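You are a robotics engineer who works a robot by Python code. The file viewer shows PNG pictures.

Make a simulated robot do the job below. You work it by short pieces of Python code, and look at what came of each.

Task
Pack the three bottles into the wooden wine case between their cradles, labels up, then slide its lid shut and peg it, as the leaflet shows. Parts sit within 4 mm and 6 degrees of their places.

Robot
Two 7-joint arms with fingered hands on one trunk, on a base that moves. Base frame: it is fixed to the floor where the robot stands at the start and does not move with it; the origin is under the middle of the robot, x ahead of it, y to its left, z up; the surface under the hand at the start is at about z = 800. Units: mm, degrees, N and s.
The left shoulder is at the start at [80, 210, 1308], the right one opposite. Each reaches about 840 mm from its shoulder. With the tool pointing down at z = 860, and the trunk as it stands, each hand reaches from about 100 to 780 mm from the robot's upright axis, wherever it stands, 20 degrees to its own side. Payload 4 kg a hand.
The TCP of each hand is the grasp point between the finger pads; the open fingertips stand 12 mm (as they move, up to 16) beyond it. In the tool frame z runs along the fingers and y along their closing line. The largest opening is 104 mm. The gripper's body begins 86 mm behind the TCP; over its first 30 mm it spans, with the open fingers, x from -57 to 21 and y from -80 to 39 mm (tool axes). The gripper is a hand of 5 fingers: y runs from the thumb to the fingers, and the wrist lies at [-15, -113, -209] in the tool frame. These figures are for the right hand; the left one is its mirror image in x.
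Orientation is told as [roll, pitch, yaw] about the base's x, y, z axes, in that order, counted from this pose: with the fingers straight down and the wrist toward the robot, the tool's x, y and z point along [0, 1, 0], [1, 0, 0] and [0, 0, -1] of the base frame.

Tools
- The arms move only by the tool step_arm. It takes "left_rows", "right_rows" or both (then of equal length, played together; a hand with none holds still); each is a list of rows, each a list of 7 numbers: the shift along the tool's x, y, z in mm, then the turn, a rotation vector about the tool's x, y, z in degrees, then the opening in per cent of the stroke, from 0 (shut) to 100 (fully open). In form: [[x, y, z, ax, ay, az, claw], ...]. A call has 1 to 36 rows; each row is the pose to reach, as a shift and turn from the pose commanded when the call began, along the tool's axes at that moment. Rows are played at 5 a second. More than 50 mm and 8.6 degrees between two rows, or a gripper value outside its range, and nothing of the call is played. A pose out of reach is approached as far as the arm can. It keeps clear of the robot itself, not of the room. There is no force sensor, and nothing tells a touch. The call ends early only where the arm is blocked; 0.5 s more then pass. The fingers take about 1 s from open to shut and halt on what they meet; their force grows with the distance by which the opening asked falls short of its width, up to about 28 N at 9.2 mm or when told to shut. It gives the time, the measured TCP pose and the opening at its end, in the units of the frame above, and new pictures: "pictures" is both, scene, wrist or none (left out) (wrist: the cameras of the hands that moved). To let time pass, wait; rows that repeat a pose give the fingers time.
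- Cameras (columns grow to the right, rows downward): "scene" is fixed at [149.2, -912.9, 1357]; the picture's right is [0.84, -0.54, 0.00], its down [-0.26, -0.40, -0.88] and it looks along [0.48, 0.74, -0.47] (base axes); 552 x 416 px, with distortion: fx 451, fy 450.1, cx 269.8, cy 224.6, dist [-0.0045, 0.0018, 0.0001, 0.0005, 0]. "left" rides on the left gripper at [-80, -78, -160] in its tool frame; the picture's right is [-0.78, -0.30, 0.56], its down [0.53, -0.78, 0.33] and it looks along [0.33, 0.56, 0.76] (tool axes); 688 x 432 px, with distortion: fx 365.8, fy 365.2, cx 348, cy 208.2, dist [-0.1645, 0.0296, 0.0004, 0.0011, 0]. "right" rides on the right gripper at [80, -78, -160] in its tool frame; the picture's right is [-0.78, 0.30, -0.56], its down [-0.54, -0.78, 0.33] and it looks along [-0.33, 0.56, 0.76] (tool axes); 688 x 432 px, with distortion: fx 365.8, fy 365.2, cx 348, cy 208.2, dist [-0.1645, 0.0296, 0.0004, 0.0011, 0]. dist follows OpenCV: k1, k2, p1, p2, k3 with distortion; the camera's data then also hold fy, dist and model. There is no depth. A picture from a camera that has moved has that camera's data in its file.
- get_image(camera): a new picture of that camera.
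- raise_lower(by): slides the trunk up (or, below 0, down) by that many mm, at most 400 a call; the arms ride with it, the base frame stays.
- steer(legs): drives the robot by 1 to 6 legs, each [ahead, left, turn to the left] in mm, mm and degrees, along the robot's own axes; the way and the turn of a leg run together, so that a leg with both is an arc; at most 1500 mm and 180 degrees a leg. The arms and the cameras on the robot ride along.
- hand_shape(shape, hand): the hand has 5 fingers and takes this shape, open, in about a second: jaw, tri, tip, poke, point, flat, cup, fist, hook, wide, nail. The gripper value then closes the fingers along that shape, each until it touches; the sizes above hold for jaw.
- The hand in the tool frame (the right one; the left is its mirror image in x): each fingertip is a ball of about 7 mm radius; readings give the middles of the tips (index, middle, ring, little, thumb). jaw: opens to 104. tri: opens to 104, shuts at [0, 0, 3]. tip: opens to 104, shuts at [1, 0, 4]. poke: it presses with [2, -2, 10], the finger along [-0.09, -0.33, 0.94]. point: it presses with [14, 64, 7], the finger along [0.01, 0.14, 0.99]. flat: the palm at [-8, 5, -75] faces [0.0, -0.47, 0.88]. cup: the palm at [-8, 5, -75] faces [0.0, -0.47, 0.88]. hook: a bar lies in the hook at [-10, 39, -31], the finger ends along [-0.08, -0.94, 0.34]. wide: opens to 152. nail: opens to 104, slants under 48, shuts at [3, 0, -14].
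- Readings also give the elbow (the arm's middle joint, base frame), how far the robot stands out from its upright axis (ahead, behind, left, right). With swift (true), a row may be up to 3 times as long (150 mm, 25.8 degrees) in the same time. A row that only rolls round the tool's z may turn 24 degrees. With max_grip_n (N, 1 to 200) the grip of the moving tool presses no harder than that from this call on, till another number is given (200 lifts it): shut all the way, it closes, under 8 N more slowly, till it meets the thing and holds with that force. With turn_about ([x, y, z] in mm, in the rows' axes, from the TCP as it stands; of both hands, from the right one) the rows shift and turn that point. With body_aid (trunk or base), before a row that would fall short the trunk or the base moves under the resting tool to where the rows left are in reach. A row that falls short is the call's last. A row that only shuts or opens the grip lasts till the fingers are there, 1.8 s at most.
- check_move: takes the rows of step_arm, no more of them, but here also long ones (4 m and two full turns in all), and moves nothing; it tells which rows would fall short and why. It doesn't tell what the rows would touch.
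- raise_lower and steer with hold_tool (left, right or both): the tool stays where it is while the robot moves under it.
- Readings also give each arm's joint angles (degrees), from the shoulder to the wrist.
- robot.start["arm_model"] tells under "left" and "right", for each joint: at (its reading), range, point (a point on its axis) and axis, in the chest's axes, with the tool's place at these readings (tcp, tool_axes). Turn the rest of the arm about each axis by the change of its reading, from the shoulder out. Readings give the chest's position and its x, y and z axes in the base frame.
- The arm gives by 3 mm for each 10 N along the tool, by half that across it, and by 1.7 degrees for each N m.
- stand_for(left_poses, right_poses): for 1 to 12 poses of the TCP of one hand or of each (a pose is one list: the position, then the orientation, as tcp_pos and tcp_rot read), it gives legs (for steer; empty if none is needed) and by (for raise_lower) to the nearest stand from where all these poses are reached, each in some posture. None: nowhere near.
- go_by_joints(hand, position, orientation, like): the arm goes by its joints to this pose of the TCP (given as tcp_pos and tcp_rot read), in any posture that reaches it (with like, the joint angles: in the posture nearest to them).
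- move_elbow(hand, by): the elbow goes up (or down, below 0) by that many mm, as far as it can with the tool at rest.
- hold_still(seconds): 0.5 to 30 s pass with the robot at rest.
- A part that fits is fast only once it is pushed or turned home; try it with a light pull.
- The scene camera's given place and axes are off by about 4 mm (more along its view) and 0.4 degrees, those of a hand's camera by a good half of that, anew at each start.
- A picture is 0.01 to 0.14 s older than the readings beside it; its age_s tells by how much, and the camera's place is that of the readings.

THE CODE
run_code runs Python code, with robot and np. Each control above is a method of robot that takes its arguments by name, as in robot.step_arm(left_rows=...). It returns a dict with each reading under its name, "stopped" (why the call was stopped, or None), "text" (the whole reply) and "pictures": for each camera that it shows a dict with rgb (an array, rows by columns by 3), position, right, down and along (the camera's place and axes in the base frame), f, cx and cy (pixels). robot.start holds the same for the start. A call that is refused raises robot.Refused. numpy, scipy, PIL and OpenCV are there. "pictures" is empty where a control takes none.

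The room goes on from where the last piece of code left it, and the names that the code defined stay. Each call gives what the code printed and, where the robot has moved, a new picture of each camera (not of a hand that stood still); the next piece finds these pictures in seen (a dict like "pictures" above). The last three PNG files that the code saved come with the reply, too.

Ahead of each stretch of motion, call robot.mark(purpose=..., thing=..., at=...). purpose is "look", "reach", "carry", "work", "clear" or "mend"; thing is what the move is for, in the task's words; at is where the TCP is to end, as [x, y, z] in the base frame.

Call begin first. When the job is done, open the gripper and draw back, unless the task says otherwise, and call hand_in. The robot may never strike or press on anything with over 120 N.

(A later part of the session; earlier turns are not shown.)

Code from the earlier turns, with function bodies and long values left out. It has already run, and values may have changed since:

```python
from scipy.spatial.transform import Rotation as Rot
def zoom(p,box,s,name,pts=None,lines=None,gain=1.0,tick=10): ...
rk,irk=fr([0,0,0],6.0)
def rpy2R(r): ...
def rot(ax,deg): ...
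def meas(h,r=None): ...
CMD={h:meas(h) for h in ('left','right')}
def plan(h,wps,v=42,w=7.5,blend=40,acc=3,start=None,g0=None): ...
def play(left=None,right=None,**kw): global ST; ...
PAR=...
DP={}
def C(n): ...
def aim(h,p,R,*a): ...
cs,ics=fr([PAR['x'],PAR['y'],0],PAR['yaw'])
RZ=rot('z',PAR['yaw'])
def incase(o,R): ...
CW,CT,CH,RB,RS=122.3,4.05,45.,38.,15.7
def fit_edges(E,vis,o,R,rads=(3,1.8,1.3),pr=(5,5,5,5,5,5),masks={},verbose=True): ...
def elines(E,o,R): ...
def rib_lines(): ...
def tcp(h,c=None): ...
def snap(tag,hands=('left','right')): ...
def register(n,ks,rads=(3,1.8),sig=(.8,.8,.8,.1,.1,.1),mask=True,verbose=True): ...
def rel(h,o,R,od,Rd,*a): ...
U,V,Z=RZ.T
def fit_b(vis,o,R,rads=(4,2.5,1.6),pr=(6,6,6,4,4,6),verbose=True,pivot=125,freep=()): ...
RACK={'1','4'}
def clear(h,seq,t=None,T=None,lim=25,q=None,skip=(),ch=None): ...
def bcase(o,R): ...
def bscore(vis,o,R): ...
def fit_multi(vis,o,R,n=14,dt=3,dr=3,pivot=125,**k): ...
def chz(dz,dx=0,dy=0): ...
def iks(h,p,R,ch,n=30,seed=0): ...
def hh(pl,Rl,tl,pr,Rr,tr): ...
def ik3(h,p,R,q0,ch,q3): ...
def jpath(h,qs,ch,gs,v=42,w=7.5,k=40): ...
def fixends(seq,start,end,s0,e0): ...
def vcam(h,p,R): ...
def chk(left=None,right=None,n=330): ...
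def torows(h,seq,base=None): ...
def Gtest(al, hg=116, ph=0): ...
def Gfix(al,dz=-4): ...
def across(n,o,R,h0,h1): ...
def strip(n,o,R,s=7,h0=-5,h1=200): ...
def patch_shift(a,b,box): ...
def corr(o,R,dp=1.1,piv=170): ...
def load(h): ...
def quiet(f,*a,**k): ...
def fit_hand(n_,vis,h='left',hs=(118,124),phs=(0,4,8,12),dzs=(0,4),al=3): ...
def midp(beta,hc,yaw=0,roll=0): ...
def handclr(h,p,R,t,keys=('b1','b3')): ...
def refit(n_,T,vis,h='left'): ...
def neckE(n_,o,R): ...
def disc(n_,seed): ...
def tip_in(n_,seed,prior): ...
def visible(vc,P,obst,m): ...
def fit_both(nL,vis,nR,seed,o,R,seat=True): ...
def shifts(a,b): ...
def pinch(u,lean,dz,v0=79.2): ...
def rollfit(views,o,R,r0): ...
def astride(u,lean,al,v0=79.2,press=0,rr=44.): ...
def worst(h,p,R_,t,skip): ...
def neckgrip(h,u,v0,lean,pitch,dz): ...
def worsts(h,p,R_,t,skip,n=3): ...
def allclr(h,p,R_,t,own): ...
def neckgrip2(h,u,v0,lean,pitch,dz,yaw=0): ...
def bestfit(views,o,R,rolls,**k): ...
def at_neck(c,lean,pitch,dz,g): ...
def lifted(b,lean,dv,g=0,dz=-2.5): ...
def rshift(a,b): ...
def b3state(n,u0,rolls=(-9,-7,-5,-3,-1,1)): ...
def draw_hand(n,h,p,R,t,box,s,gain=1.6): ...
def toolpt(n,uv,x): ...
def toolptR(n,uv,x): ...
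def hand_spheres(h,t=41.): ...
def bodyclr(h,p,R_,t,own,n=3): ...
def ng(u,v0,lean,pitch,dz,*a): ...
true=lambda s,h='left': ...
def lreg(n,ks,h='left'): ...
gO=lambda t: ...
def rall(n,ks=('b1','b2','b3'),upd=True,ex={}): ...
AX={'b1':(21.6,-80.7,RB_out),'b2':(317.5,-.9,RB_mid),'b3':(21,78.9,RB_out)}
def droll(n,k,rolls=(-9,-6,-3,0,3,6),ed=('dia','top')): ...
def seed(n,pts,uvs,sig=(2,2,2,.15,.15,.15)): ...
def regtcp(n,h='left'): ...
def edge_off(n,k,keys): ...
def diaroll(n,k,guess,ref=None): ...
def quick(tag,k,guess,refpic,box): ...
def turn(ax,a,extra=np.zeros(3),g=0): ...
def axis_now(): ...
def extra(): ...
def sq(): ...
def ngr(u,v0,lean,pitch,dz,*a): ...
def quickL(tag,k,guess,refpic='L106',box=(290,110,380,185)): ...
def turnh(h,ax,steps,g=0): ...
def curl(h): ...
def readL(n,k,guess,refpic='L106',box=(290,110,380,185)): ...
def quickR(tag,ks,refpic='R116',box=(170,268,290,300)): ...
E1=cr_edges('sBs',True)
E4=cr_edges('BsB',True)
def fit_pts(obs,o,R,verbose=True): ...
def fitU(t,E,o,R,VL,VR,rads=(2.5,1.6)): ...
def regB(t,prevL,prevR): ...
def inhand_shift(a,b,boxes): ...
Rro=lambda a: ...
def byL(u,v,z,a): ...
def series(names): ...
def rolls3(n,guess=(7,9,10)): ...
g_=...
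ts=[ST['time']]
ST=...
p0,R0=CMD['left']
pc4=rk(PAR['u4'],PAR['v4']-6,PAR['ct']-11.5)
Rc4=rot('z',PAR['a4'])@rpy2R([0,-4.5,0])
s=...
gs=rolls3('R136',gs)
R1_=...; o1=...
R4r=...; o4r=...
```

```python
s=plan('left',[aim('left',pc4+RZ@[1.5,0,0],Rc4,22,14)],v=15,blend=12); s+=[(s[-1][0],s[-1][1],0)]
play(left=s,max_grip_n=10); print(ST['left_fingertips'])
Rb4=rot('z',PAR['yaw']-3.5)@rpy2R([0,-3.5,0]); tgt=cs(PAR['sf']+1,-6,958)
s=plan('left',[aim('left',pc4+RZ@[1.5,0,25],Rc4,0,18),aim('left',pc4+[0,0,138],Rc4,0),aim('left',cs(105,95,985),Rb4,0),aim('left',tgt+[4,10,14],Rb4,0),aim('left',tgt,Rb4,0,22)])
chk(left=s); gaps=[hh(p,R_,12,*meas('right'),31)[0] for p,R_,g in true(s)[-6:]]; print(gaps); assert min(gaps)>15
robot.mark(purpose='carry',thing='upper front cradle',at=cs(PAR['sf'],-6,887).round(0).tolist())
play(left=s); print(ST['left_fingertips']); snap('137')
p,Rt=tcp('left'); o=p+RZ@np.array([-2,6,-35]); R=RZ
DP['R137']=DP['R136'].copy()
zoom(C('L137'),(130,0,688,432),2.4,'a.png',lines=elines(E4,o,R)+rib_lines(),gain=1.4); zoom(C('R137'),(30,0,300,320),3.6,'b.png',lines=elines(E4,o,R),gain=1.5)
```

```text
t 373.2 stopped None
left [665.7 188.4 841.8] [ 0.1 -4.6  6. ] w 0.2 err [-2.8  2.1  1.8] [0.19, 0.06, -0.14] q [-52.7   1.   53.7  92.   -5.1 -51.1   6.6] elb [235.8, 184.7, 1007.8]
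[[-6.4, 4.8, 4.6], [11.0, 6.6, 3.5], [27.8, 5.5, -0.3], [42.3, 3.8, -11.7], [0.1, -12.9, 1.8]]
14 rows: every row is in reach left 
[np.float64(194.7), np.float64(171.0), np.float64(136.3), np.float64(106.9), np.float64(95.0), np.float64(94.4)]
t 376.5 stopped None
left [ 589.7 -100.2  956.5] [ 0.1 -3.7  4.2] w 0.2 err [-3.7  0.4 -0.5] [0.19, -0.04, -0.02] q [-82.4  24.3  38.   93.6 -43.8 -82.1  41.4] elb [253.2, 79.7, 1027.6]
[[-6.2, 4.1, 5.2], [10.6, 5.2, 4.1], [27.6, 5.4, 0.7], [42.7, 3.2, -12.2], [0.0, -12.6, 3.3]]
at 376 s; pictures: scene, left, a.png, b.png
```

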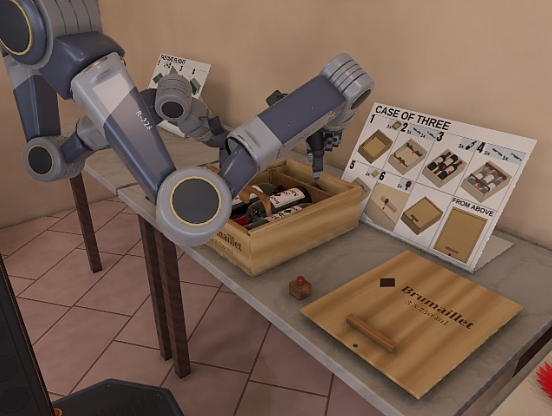

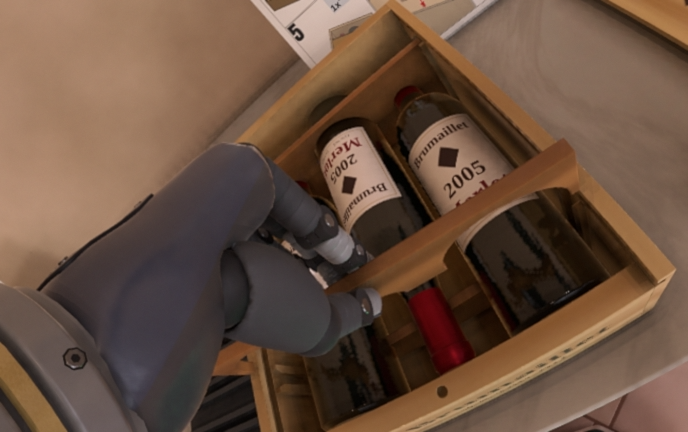

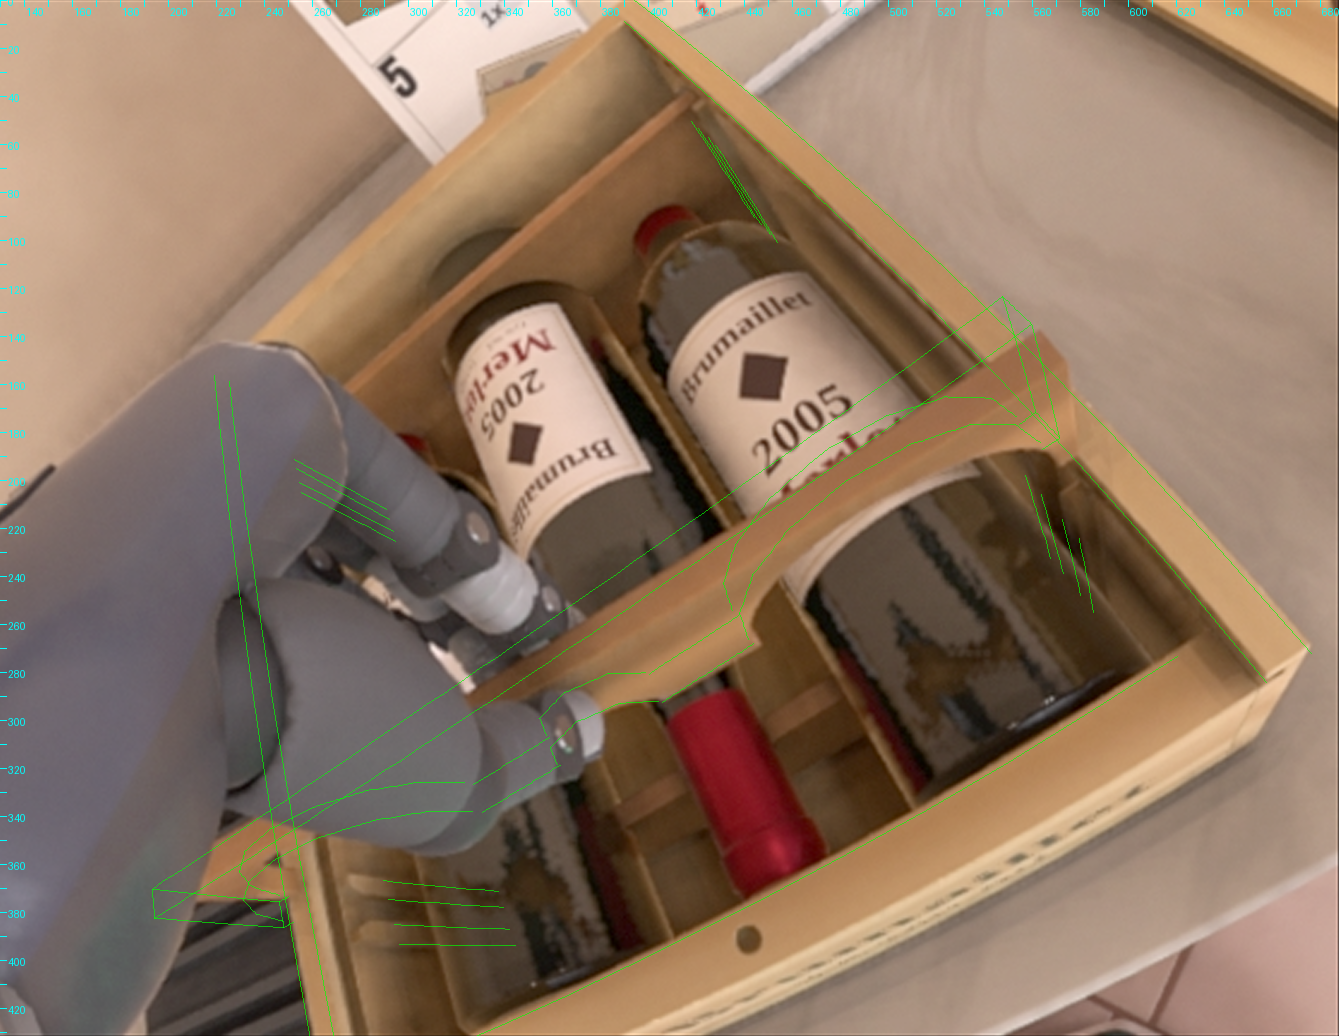

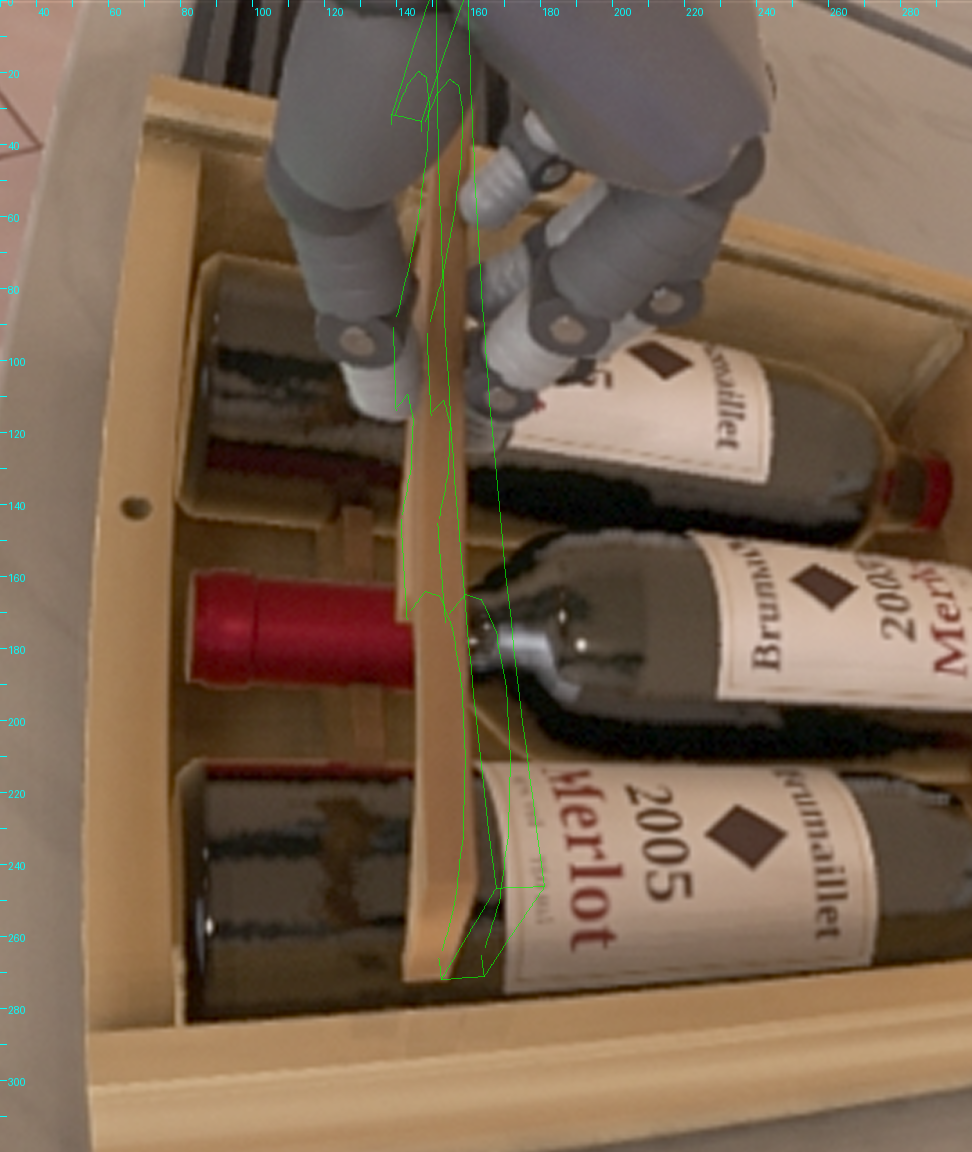

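```python
def regF(t,prevL,prevR):
    DP['L'+t]=DP[prevL].copy(); DP['R'+t]=DP[prevR].copy()
    register('R'+t,[('oL',.5,1),('oL',0,.08),('oR',0,.8),('iR',0.02,.8),'fo','fi'],rads=(3,1.8),mask=False,verbose=False)
    register('L'+t,[('oR',.4,.95),('iR',.4,.9),('oR',.01,.12),('iR',.02,.13),('oL',.12,.19),('oB',.3,.95),('fi',.2,.95),('fo',.3,.95),'rfL0','rfL1','rfL2','rfL3'],rads=(3,2,1.6),mask=False,sig=(1.5,1.5,1.5,.15,.15,.15))
seed('L137',[cs(7.9,0,898.4)],[(442,391)]); regF('137','L137','R136')
o,R=fit_pts({'L137':[((CT,-CW,45),(562.5,137.5)),((-CT,-CW,45),(574.5,150)),((-CT,-CW,0),(577,190)),((-CT,-42,0),(446,268)),((-CT,CW,0),(250,375))],'R137':[((-CT,-CW,0),(142,272)),((CT,-CW,0),(153.5,271.5)),((-CT,-42,0),(140.3,172.5))]},o,R); print(incase(o,R))
VL4=[('flatb',.55,1),('flatf',.5,1),'capRf','endRf','landf2','arcf2',('endLf',0,.5)]; VR4=[('flatb',.55,.98),('flatf',.65,.98),'capRn','endRf','endRb','landf2']
o,R=fitU('137',E4,o,R,VL4,VR4)
zoom(C('L137'),(130,0,688,432),2.4,'a.png',lines=elines(E4,o,R)+rib_lines(),gain=1.4); zoom(C('R137'),(30,0,300,320),3.6,'b.png',lines=elines(E4,o,R)+rib_lines(),gain=1.5)
```

```text
L137 seed [-0.7  1.4 -0.6  0.   0.  -0. ]
L137 [-0.47, 1.67, -0.83, -0.06, -0.05, -0.12] [('oR', 37, 0.1), ('iR', 31, 0.1), ('oR', 19, -0.1), ('iR', 18, -0.0), ('oL', 7, 0.1), ('oB', 32, -0.1), ('fi', 58, -0.1), ('fo', 59, -0.0), ('rfL1', 2, 0.1), ('rfL2', 6, -0.4), ('rfL3', 3, -0.5)]
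res [-0.2, -0.4, -0.3, 1.0, 1.3, -0.4, 0.1, 1.1, -0.4, -0.3, 0.2, 0.2, 1.0, 0.2, -0.2, -0.2]
([66.31, 1.25, 921.73], [-0.51, -5.48, -3.34])
sd [0.1, 0.08, 0.24, 0.17, 0.15, 0.05] [('L137', 'flatb', 47, -0.4), ('L137', 'flatf', 44, 0.9), ('L137', 'capRf', 4, 0.0), ('L137', 'endRf', 7, 0.2), ('L137', 'landf2', 11, -0.1), ('L137', 'arcf2', 1, -0.5), ('L137', 'arcf2', 3, 0.0), ('L137', 'arcf2', 5, 0.1), ('L137', 'arcf2', 7, 0.4), ('L137', 'arcf2', 7, -0.4), ('L137', 'arcf2', 5, -0.1), ('L137', 'arcf2', 4, 0.2), ('L137', 'arcf2', 2, -0.1), ('L137', 'endLf', 6, 0.1), ('R137', 'flatb', 33, 0.0), ('R137', 'flatf', 12, -1.1), ('R137', 'capRn', 3, -0.3), ('R137', 'endRf', 2, 1.3), ('R137', 'endRb', 6, -0.5), ('R137', 'landf2', 6, 0.3)]
([66.23, 0.94, 921.71], [-0.92, -5.38, -3.55]) [[73.9, 123.0, 920.1], [58.6, -121.1, 923.3]]
at 376 s; pictures: a.png, b.png
```

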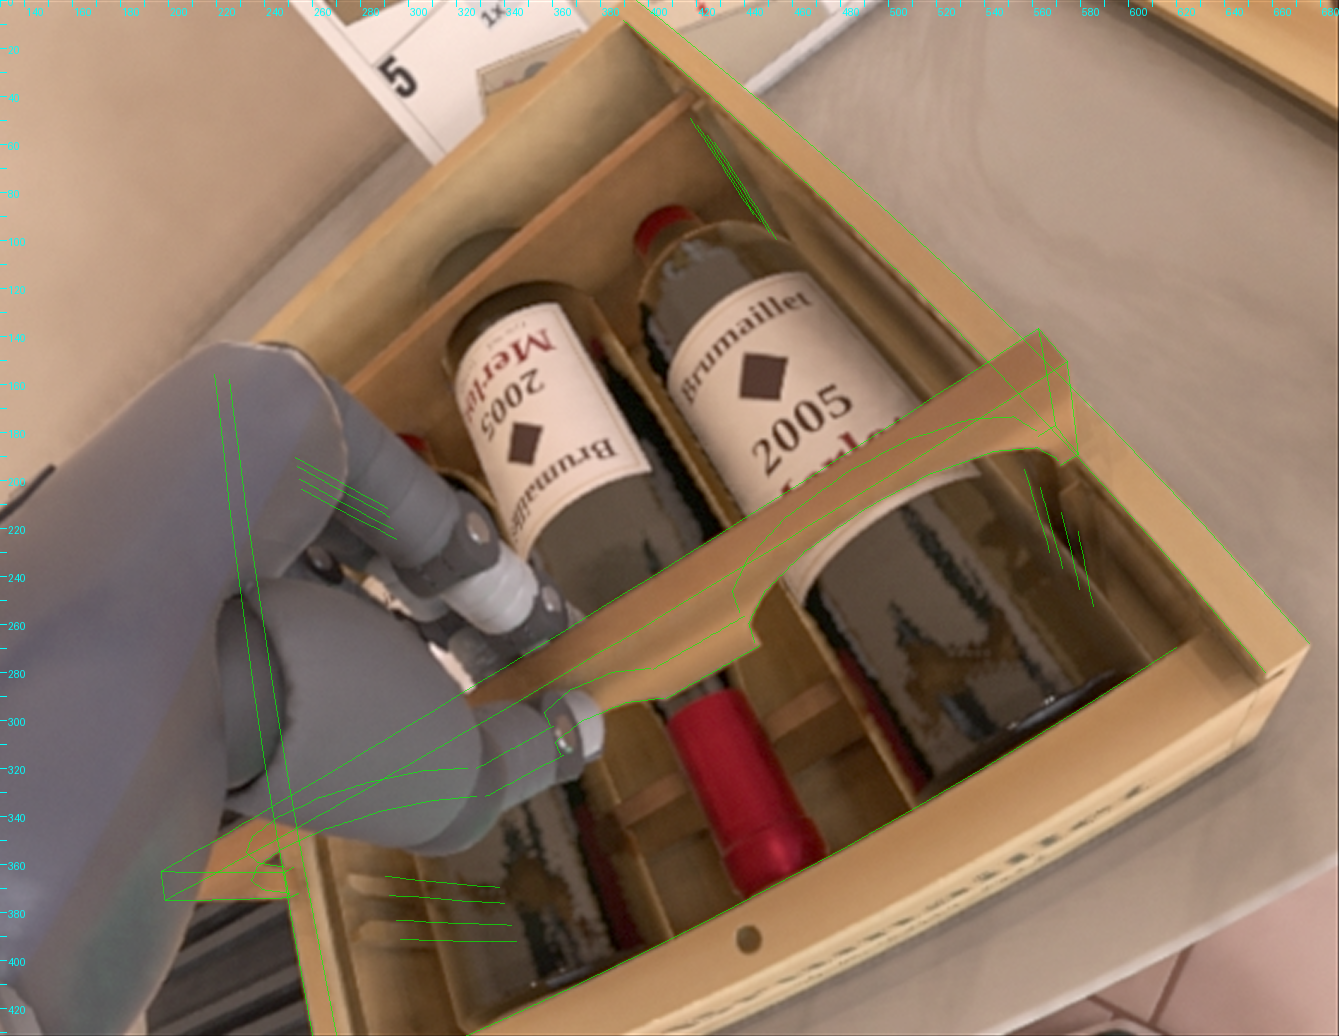

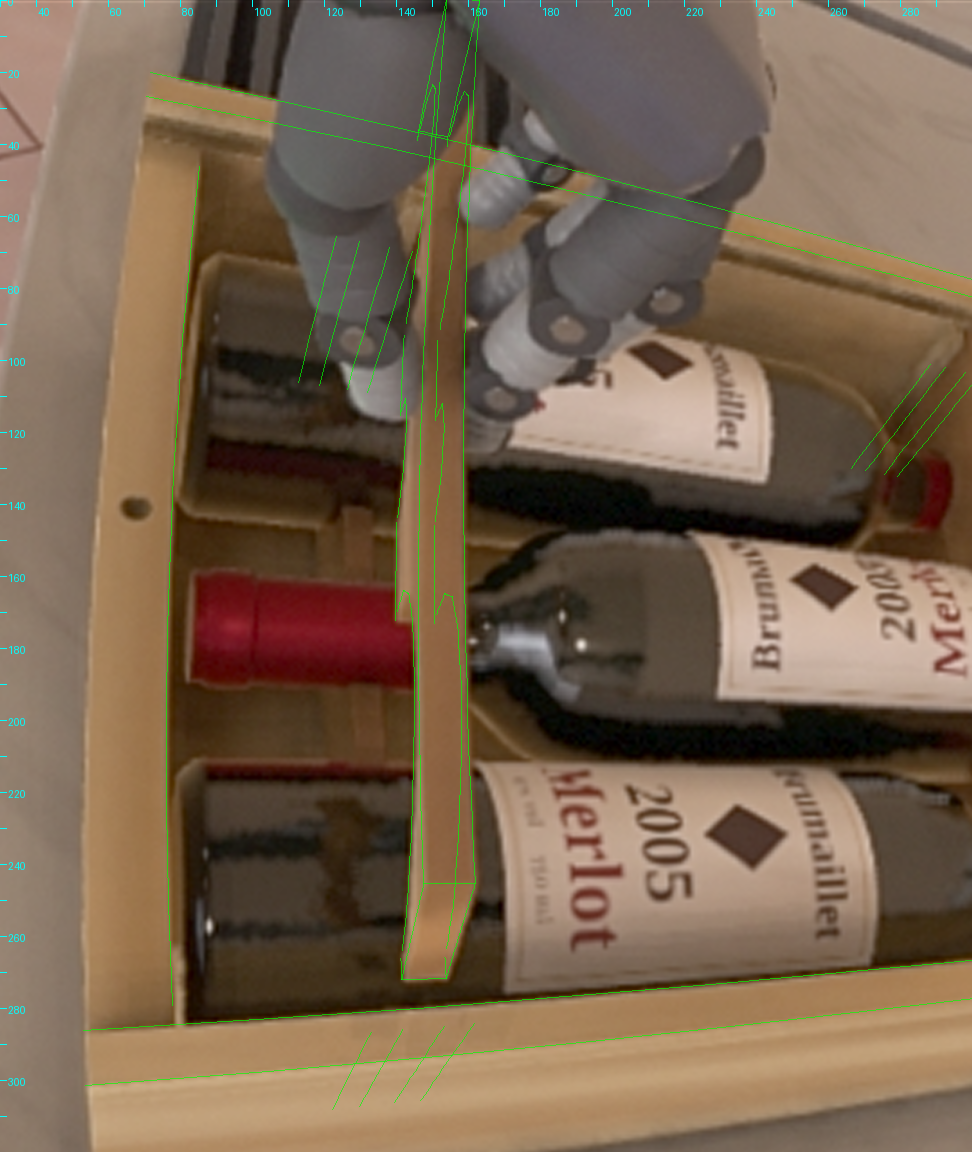

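```python
s=plan('left',[rel('left',o,R,cs(PAR['sf'],0,917.5),RZ,0,8),rel('left',o,R,cs(PAR['sf'],0,914.5),RZ,0,4)],w=5,blend=6)
play(left=s); print(ST['left_fingertips']); snap('138'); regF('138','L137','R137')
o,R=fitU('138',E4,cs(PAR['sf'],0,914.5),RZ,VL4,VR4,rads=(5,3,1.6))
zoom(C('L138'),(130,0,688,432),2.4,'a.png',lines=elines(E4,o,R)+rib_lines(),gain=1.4); zoom(C('R138'),(30,0,300,320),3.6,'b.png',lines=elines(E4,o,R)+rib_lines(),gain=1.5)
```

```text
t 378.0 stopped None
left [ 595.7 -100.2  951.2] [0.8 2.  7.7] w 0.2 err [-2.   1.   2.1] [0.08, 0.26, -0.08] q [-79.2  29.2  39.3  88.8 -43.6 -85.3  40.6] elb [260.7, 55.0, 1037.1]
[[-5.5, 4.8, 4.7], [10.6, 5.2, 4.1], [27.6, 5.4, 0.7], [42.7, 3.2, -12.2], [0.0, -12.6, 3.3]]
L138 [-0.24, 0.38, -0.45, -0.08, 0.12, 0.05] [('oR', 25, -0.1), ('iR', 31, 0.1), ('oR', 20, 0.0), ('iR', 19, -0.0), ('oL', 8, -0.0), ('oB', 31, -0.0), ('fi', 51, 0.3), ('fo', 60, -0.2), ('rfL0', 2, 1.1), ('rfL1', 2, -0.1), ('rfL2', 3, -0.4), ('rfL3', 2, 0.3)]
sd [0.09, 0.08, 0.25, 0.18, 0.16, 0.05] [('L138', 'flatb', 44, -0.5), ('L138', 'flatf', 59, 0.4), ('L138', 'capRf', 4, 0.0), ('L138', 'endRf', 8, -0.3), ('L138', 'landf2', 11, 0.1), ('L138', 'arcf2', 2, -0.1), ('L138', 'arcf2', 3, 0.3), ('L138', 'arcf2', 5, 0.7), ('L138', 'arcf2', 7, -0.3), ('L138', 'arcf2', 7, -0.2), ('L138', 'arcf2', 4, -0.3), ('L138', 'arcf2', 4, 0.1), ('L138', 'arcf2', 2, -0.0), ('L138', 'endLf', 5, 0.2), ('R138', 'flatb', 31, -0.2), ('R138', 'flatf', 26, 0.4), ('R138', 'capRn', 1, -1.0), ('R138', 'endRf', 4, -0.6), ('R138', 'endRb', 6, 0.6), ('R138', 'landf2', 6, 0.1)]
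([67.02, -0.5, 913.67], [0.62, 0.97, 0.77]) [[65.4, 121.8, 915.0], [68.7, -122.8, 912.3]]
at 378 s; pictures: scene, left, a.png, b.png
```

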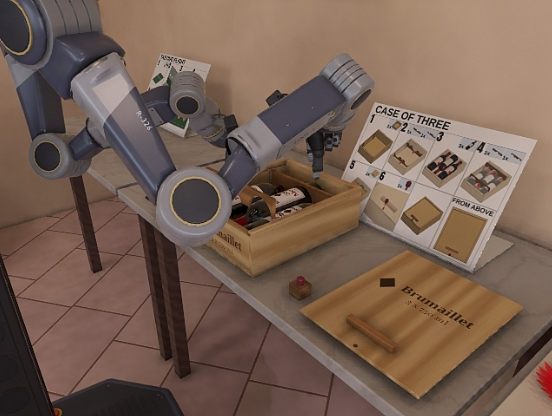

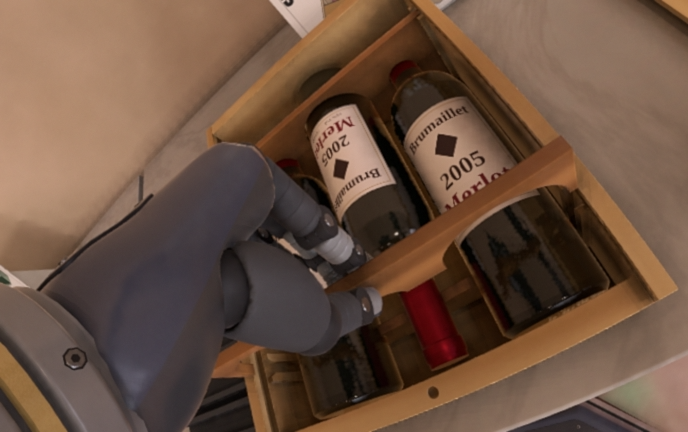

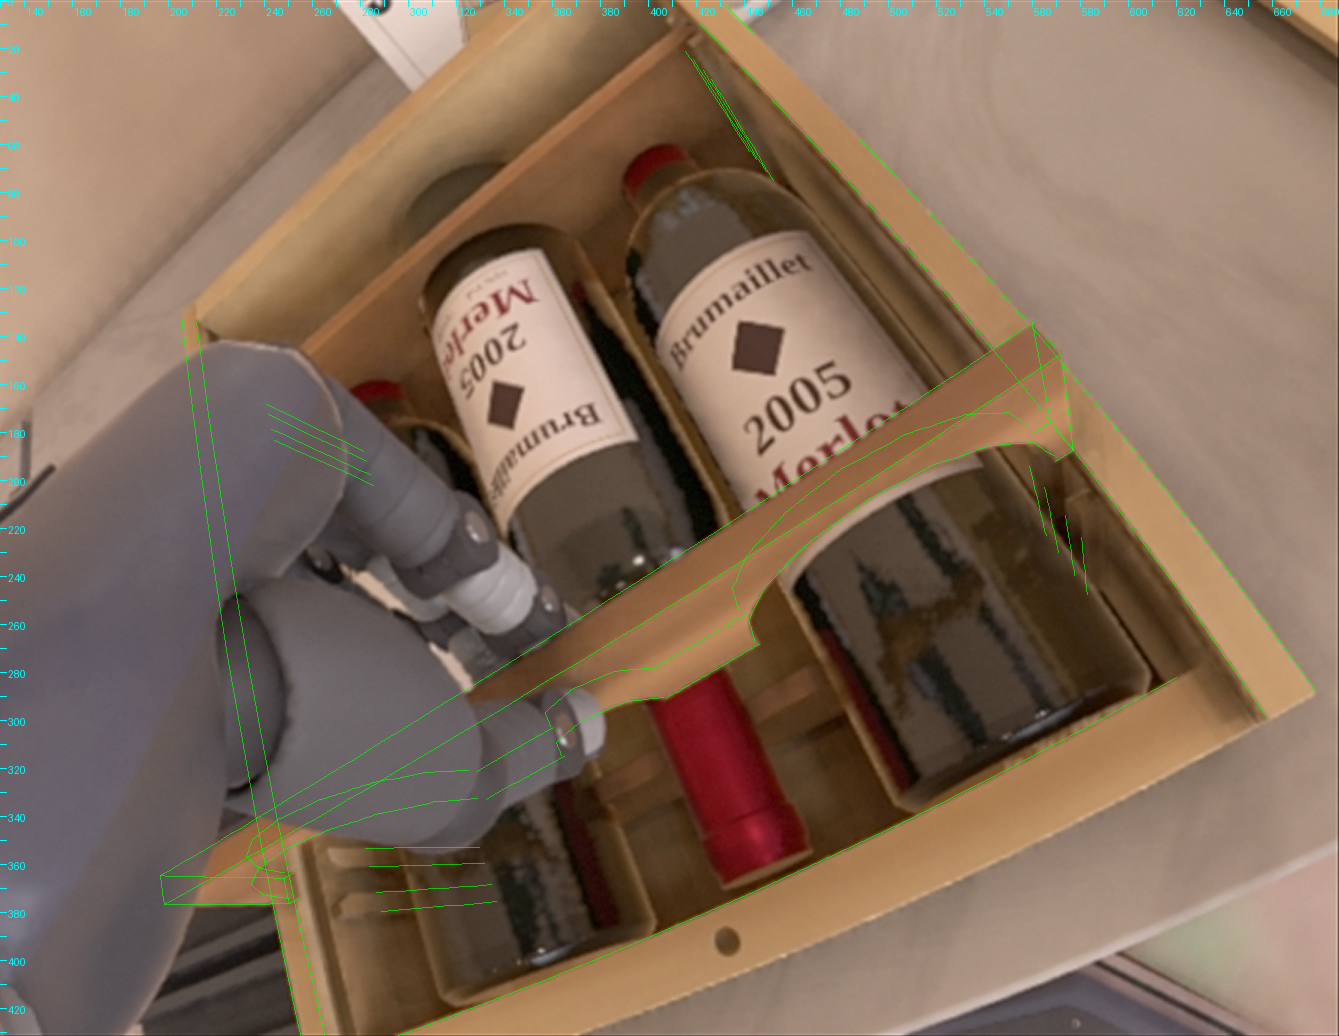

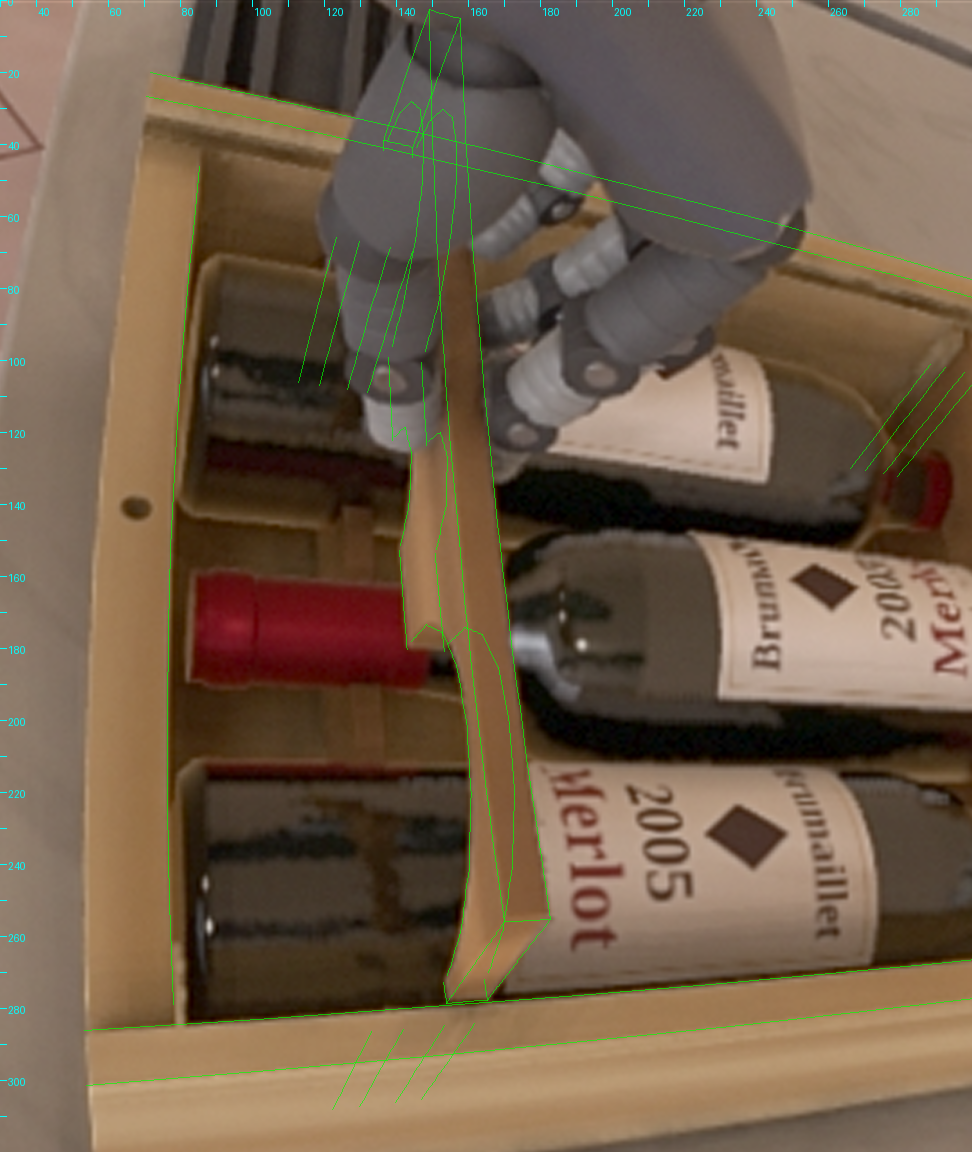

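```python
s=[rel('left',o,R,cs(PAR['sf'],.2,z),RZ,0) for z in (913.8,912.6,909.5,905,901,897.5,893,888)]
play(left=s); print(ST['left_fingertips']); snap('139'); regF('139','L138','R138')
VL5=[('flatb',.55,1),('flatf',.5,1),'capRf','landf2',('arcf2',0,1)]; VR5=[('flatb',.55,.98),('flatf',.55,.98),'capRf','landf2']
o,R=fitU('139',E4,cs(PAR['sf'],0,888),RZ,VL5,VR5,rads=(5,3,1.6)); print(rolls3('R139',gs))
zoom(C('L139'),(130,0,688,432),2.4,'a.png',lines=elines(E4,o,R)+rib_lines(),gain=1.4); zoom(C('R139'),(30,0,300,320),3.6,'b.png',lines=elines(E4,o,R)+rib_lines(),gain=1.5)
```

```text
t 379.9 stopped None
left [ 596.  -100.1  922.2] [0.3 0.8 7.1] w 0.2 err [-0.6  0.2 -1.5] [0.23, 0.05, 0.1] q [-80.   25.5  39.3  87.1 -42.2 -80.8  44.1] elb [256.4, 74.4, 1032.6]
[[-5.5, 4.8, 4.7], [10.6, 5.2, 4.1], [27.6, 5.4, 0.7], [42.7, 3.2, -12.2], [0.7, -13.3, 3.3]]
L139 [0.48, 0.86, -0.69, -0.11, 0.12, -0.14] [('oR', 15, 0.3), ('iR', 23, -0.0), ('oR', 22, 0.1), ('iR', 22, -0.1), ('oL', 8, -0.1), ('oB', 27, 0.0), ('fi', 55, 1.0), ('fo', 48, -1.0), ('rfL0', 3, 1.0), ('rfL1', 2, -0.6), ('rfL2', 1, 0.4), ('rfL3', 6, -0.6)]
sd [0.18, 0.11, 0.33, 0.24, 0.16, 0.13] [('L139', 'flatb', 57, -0.4), ('L139', 'flatf', 58, 0.8), ('L139', 'capRf', 4, 0.0), ('L139', 'landf2', 11, 0.3), ('L139', 'arcf2', 2, -0.1), ('L139', 'arcf2', 3, -0.0), ('L139', 'arcf2', 5, -0.1), ('L139', 'arcf2', 7, -0.0), ('L139', 'arcf2', 7, -0.1), ('L139', 'arcf2', 6, -0.0), ('L139', 'arcf2', 4, 0.3), ('L139', 'arcf2', 2, -0.4), ('R139', 'flatb', 22, -0.7), ('R139', 'flatf', 31, 0.2), ('R139', 'capRf', 3, -0.2), ('R139', 'landf2', 6, -0.2)]
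([67.41, -0.32, 887.23], [-0.85, 0.37, -0.16]) [[67.7, 122.0, 885.4], [67.1, -122.6, 889.0]]
[7.1, 8.7, 8.3]
at 380 s; pictures: scene, left, a.png, b.png
```

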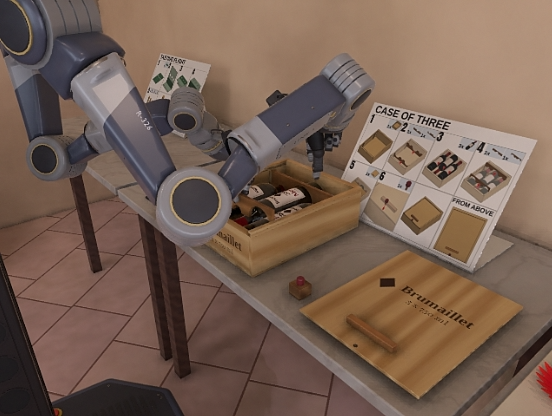

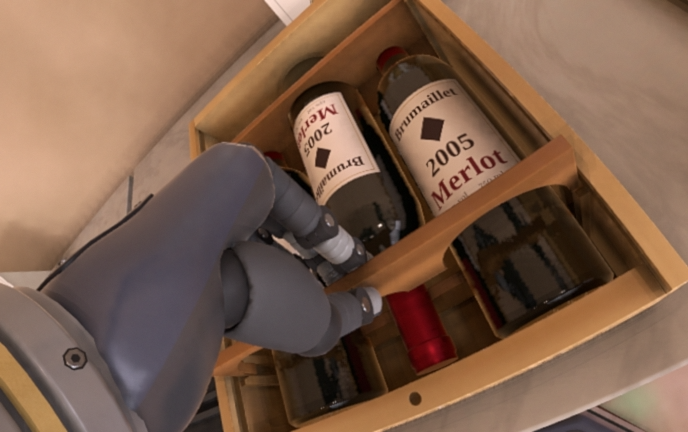

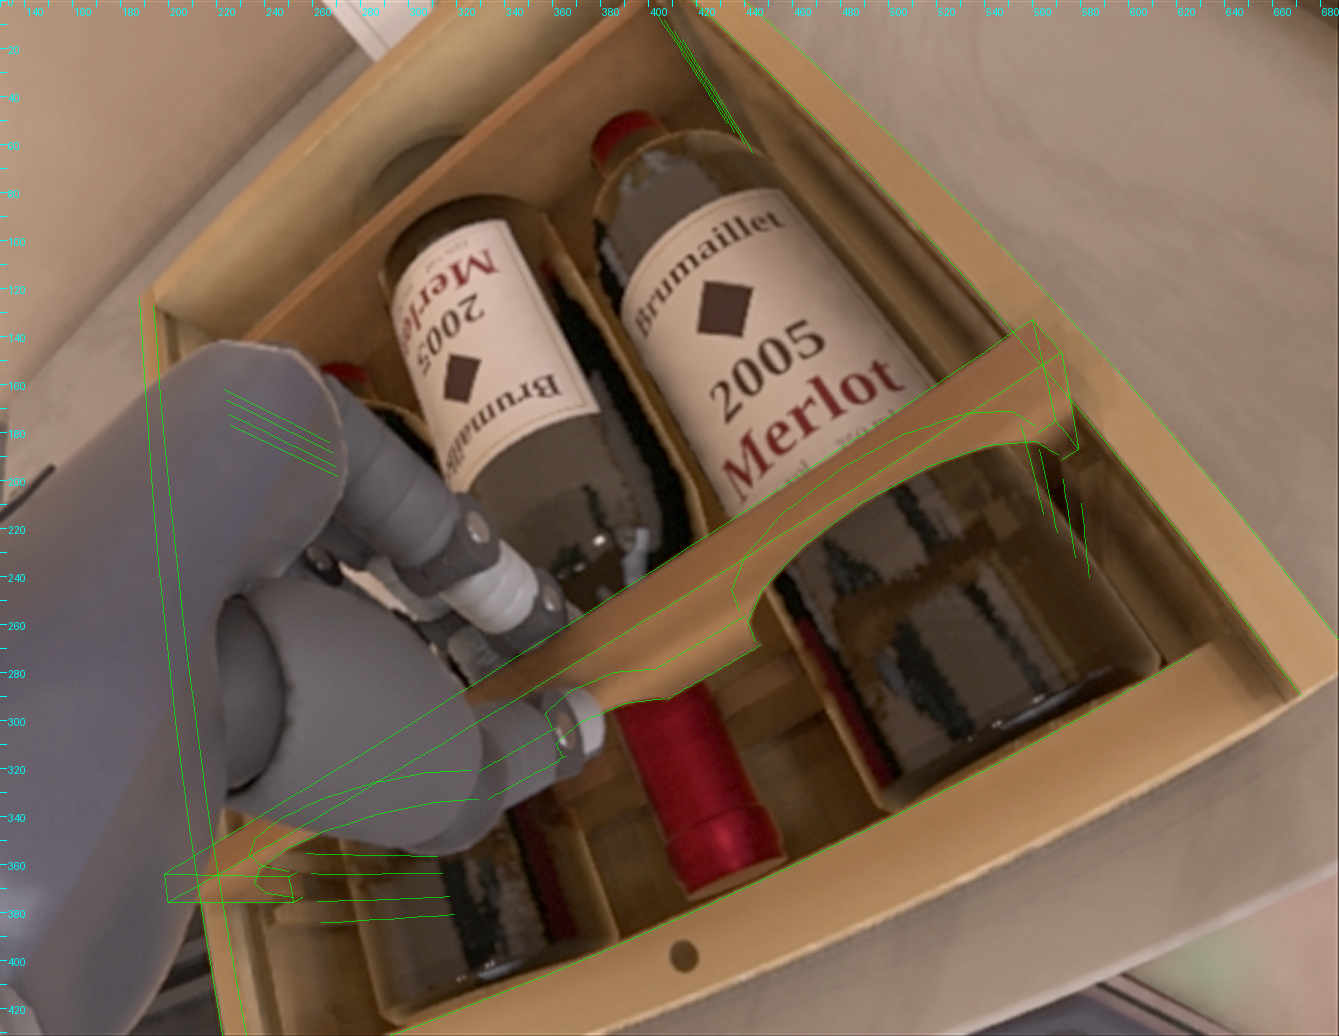

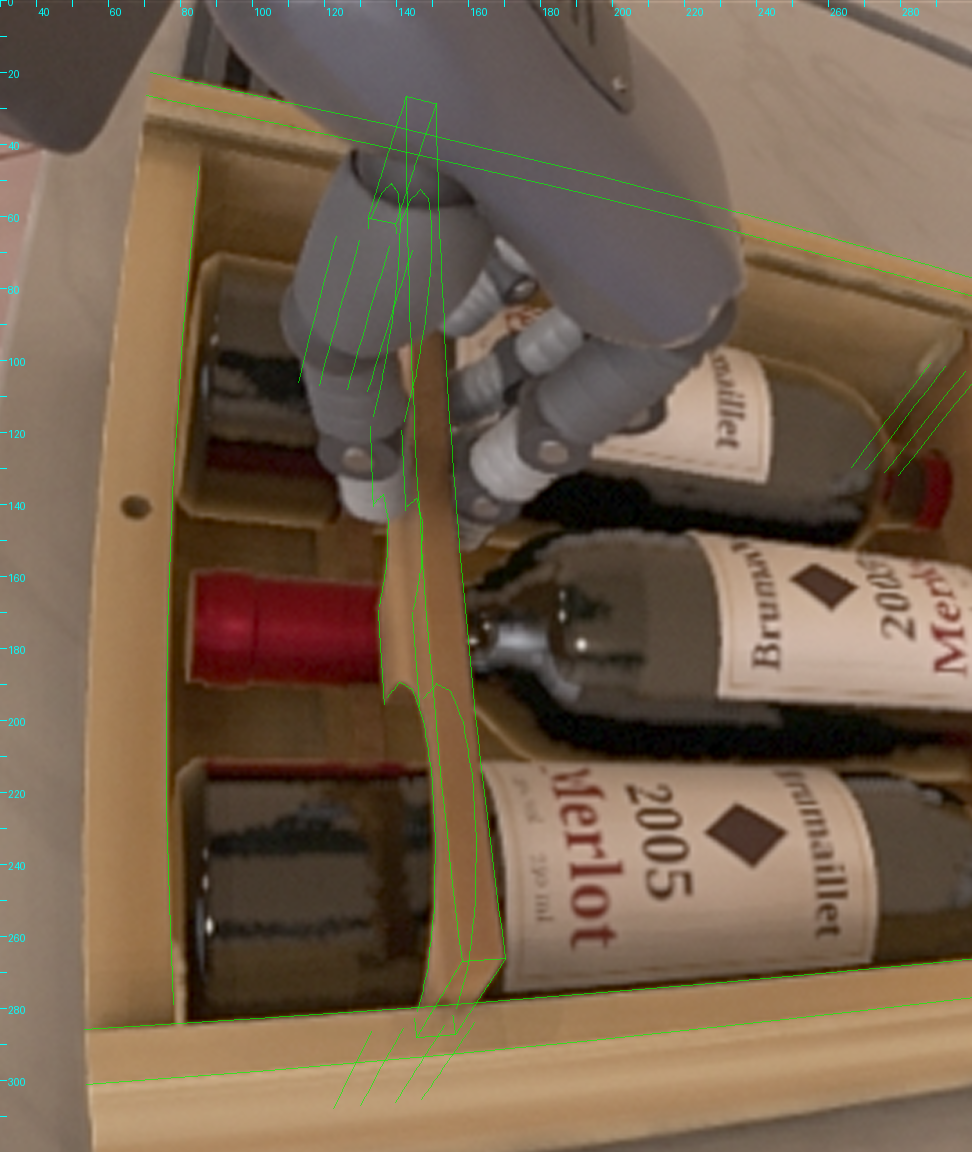

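```python
s=plan('left',[rel('left',o,R,cs(67,0,878),Rro(-.3),0,11),rel('left',o,R,cs(67,0,853.2),Rro(-.3),0,12)],v=12,blend=8)
play(left=s); snap('140')
p0,R0=CMD['left']; robot.mark(purpose='clear',thing='upper front cradle',at=(p0+[0,0,60]).round(0).tolist())
play(left=[(p0,R0,9),(p0,R0,17)]+plan('left',[(p0+Z*24,R0,17,16),(p0+Z*62+V*20,R0,20,26)],v=24,blend=12,g0=17)); snap('141'); RACK.discard('4') if isinstance(RACK,set) else RACK.remove('4')
print(rolls3('R140',gs)); gs=rolls3('R141',gs); print(gs); regF('141','L138','R141')
o4,R4_=fitU('141',E4,cs(PAR['sf'],0,853.3),RZ,[('flatb',.5,1),('flatf',.5,1),'capRf','arcf2'],[('flatb',.35,.95),('flatf',.35,.95),'landf2'],rads=(4,2.5,1.6))
zoom(C('L141'),(130,0,688,432),2.4,'a.png',lines=elines(E4,o4,R4_),gain=1.4); zoom(C('R141'),(30,0,380,320),3.2,'b.png',lines=elines(E4,o4,R4_),gain=1.5)
```

```text
t 381.5 stopped None
left [ 593.9 -100.8  889. ] [0.8 0.6 7.2] w 0.2 err [-2.1 -0.4 -0.6] [0.16, 0.21, 0.04] q [-80.1  23.2  39.   82.7 -42.1 -76.4  48.5] elb [257.2, 82.8, 1025.8]
t 384.3 stopped None
left [591.6 -79.7 952.5] [0.7 0.6 7.2] w 19.8 err [-1.8  0.9  0.9] [0.06, 0.2, 0.04] q [-80.4  25.3  40.2  93.9 -42.1 -85.3  39.2] elb [256.9, 75.9, 1029.7]
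[7.4, 8.7, 7.9]
[7.7, 8.7, 9.0]
L141 [-0.16, 0.9, 0.15, -0.16, 0.08, -0.29] [('oR', 21, -0.1), ('iR', 28, -0.4), ('oR', 8, 0.2), ('iR', 16, 0.1), ('oL', 8, -0.1), ('oB', 28, -0.1), ('fi', 15, 1.4), ('fo', 55, -0.6), ('rfL0', 3, 0.2), ('rfL1', 2, 0.5), ('rfL2', 1, 0.9), ('rfL3', 3, 0.2)]
sd [0.52, 0.21, 1.1, 0.51, 0.38, 0.16] [('L141', 'flatb', 53, 0.1), ('L141', 'flatf', 53, 0.3), ('L141', 'capRf', 3, 0.2), ('L141', 'arcf2', 1, -1.2), ('L141', 'arcf2', 3, -0.3), ('L141', 'arcf2', 5, 0.3), ('L141', 'arcf2', 6, 0.3), ('L141', 'arcf2', 5, 0.1), ('L141', 'arcf2', 4, -0.2), ('L141', 'arcf2', 2, -0.5), ('L141', 'arcf2', 1, -0.1), ('R141', 'flatb', 40, -0.4), ('R141', 'flatf', 35, -0.3), ('R141', 'landf2', 2, 1.3)]
([65.91, 0.97, 857.89], [4.08, -1.31, 1.09]) [[63.5, 122.9, 866.6], [68.3, -121.0, 849.2]]
at 384 s; pictures: scene, left, a.png, b.png
```

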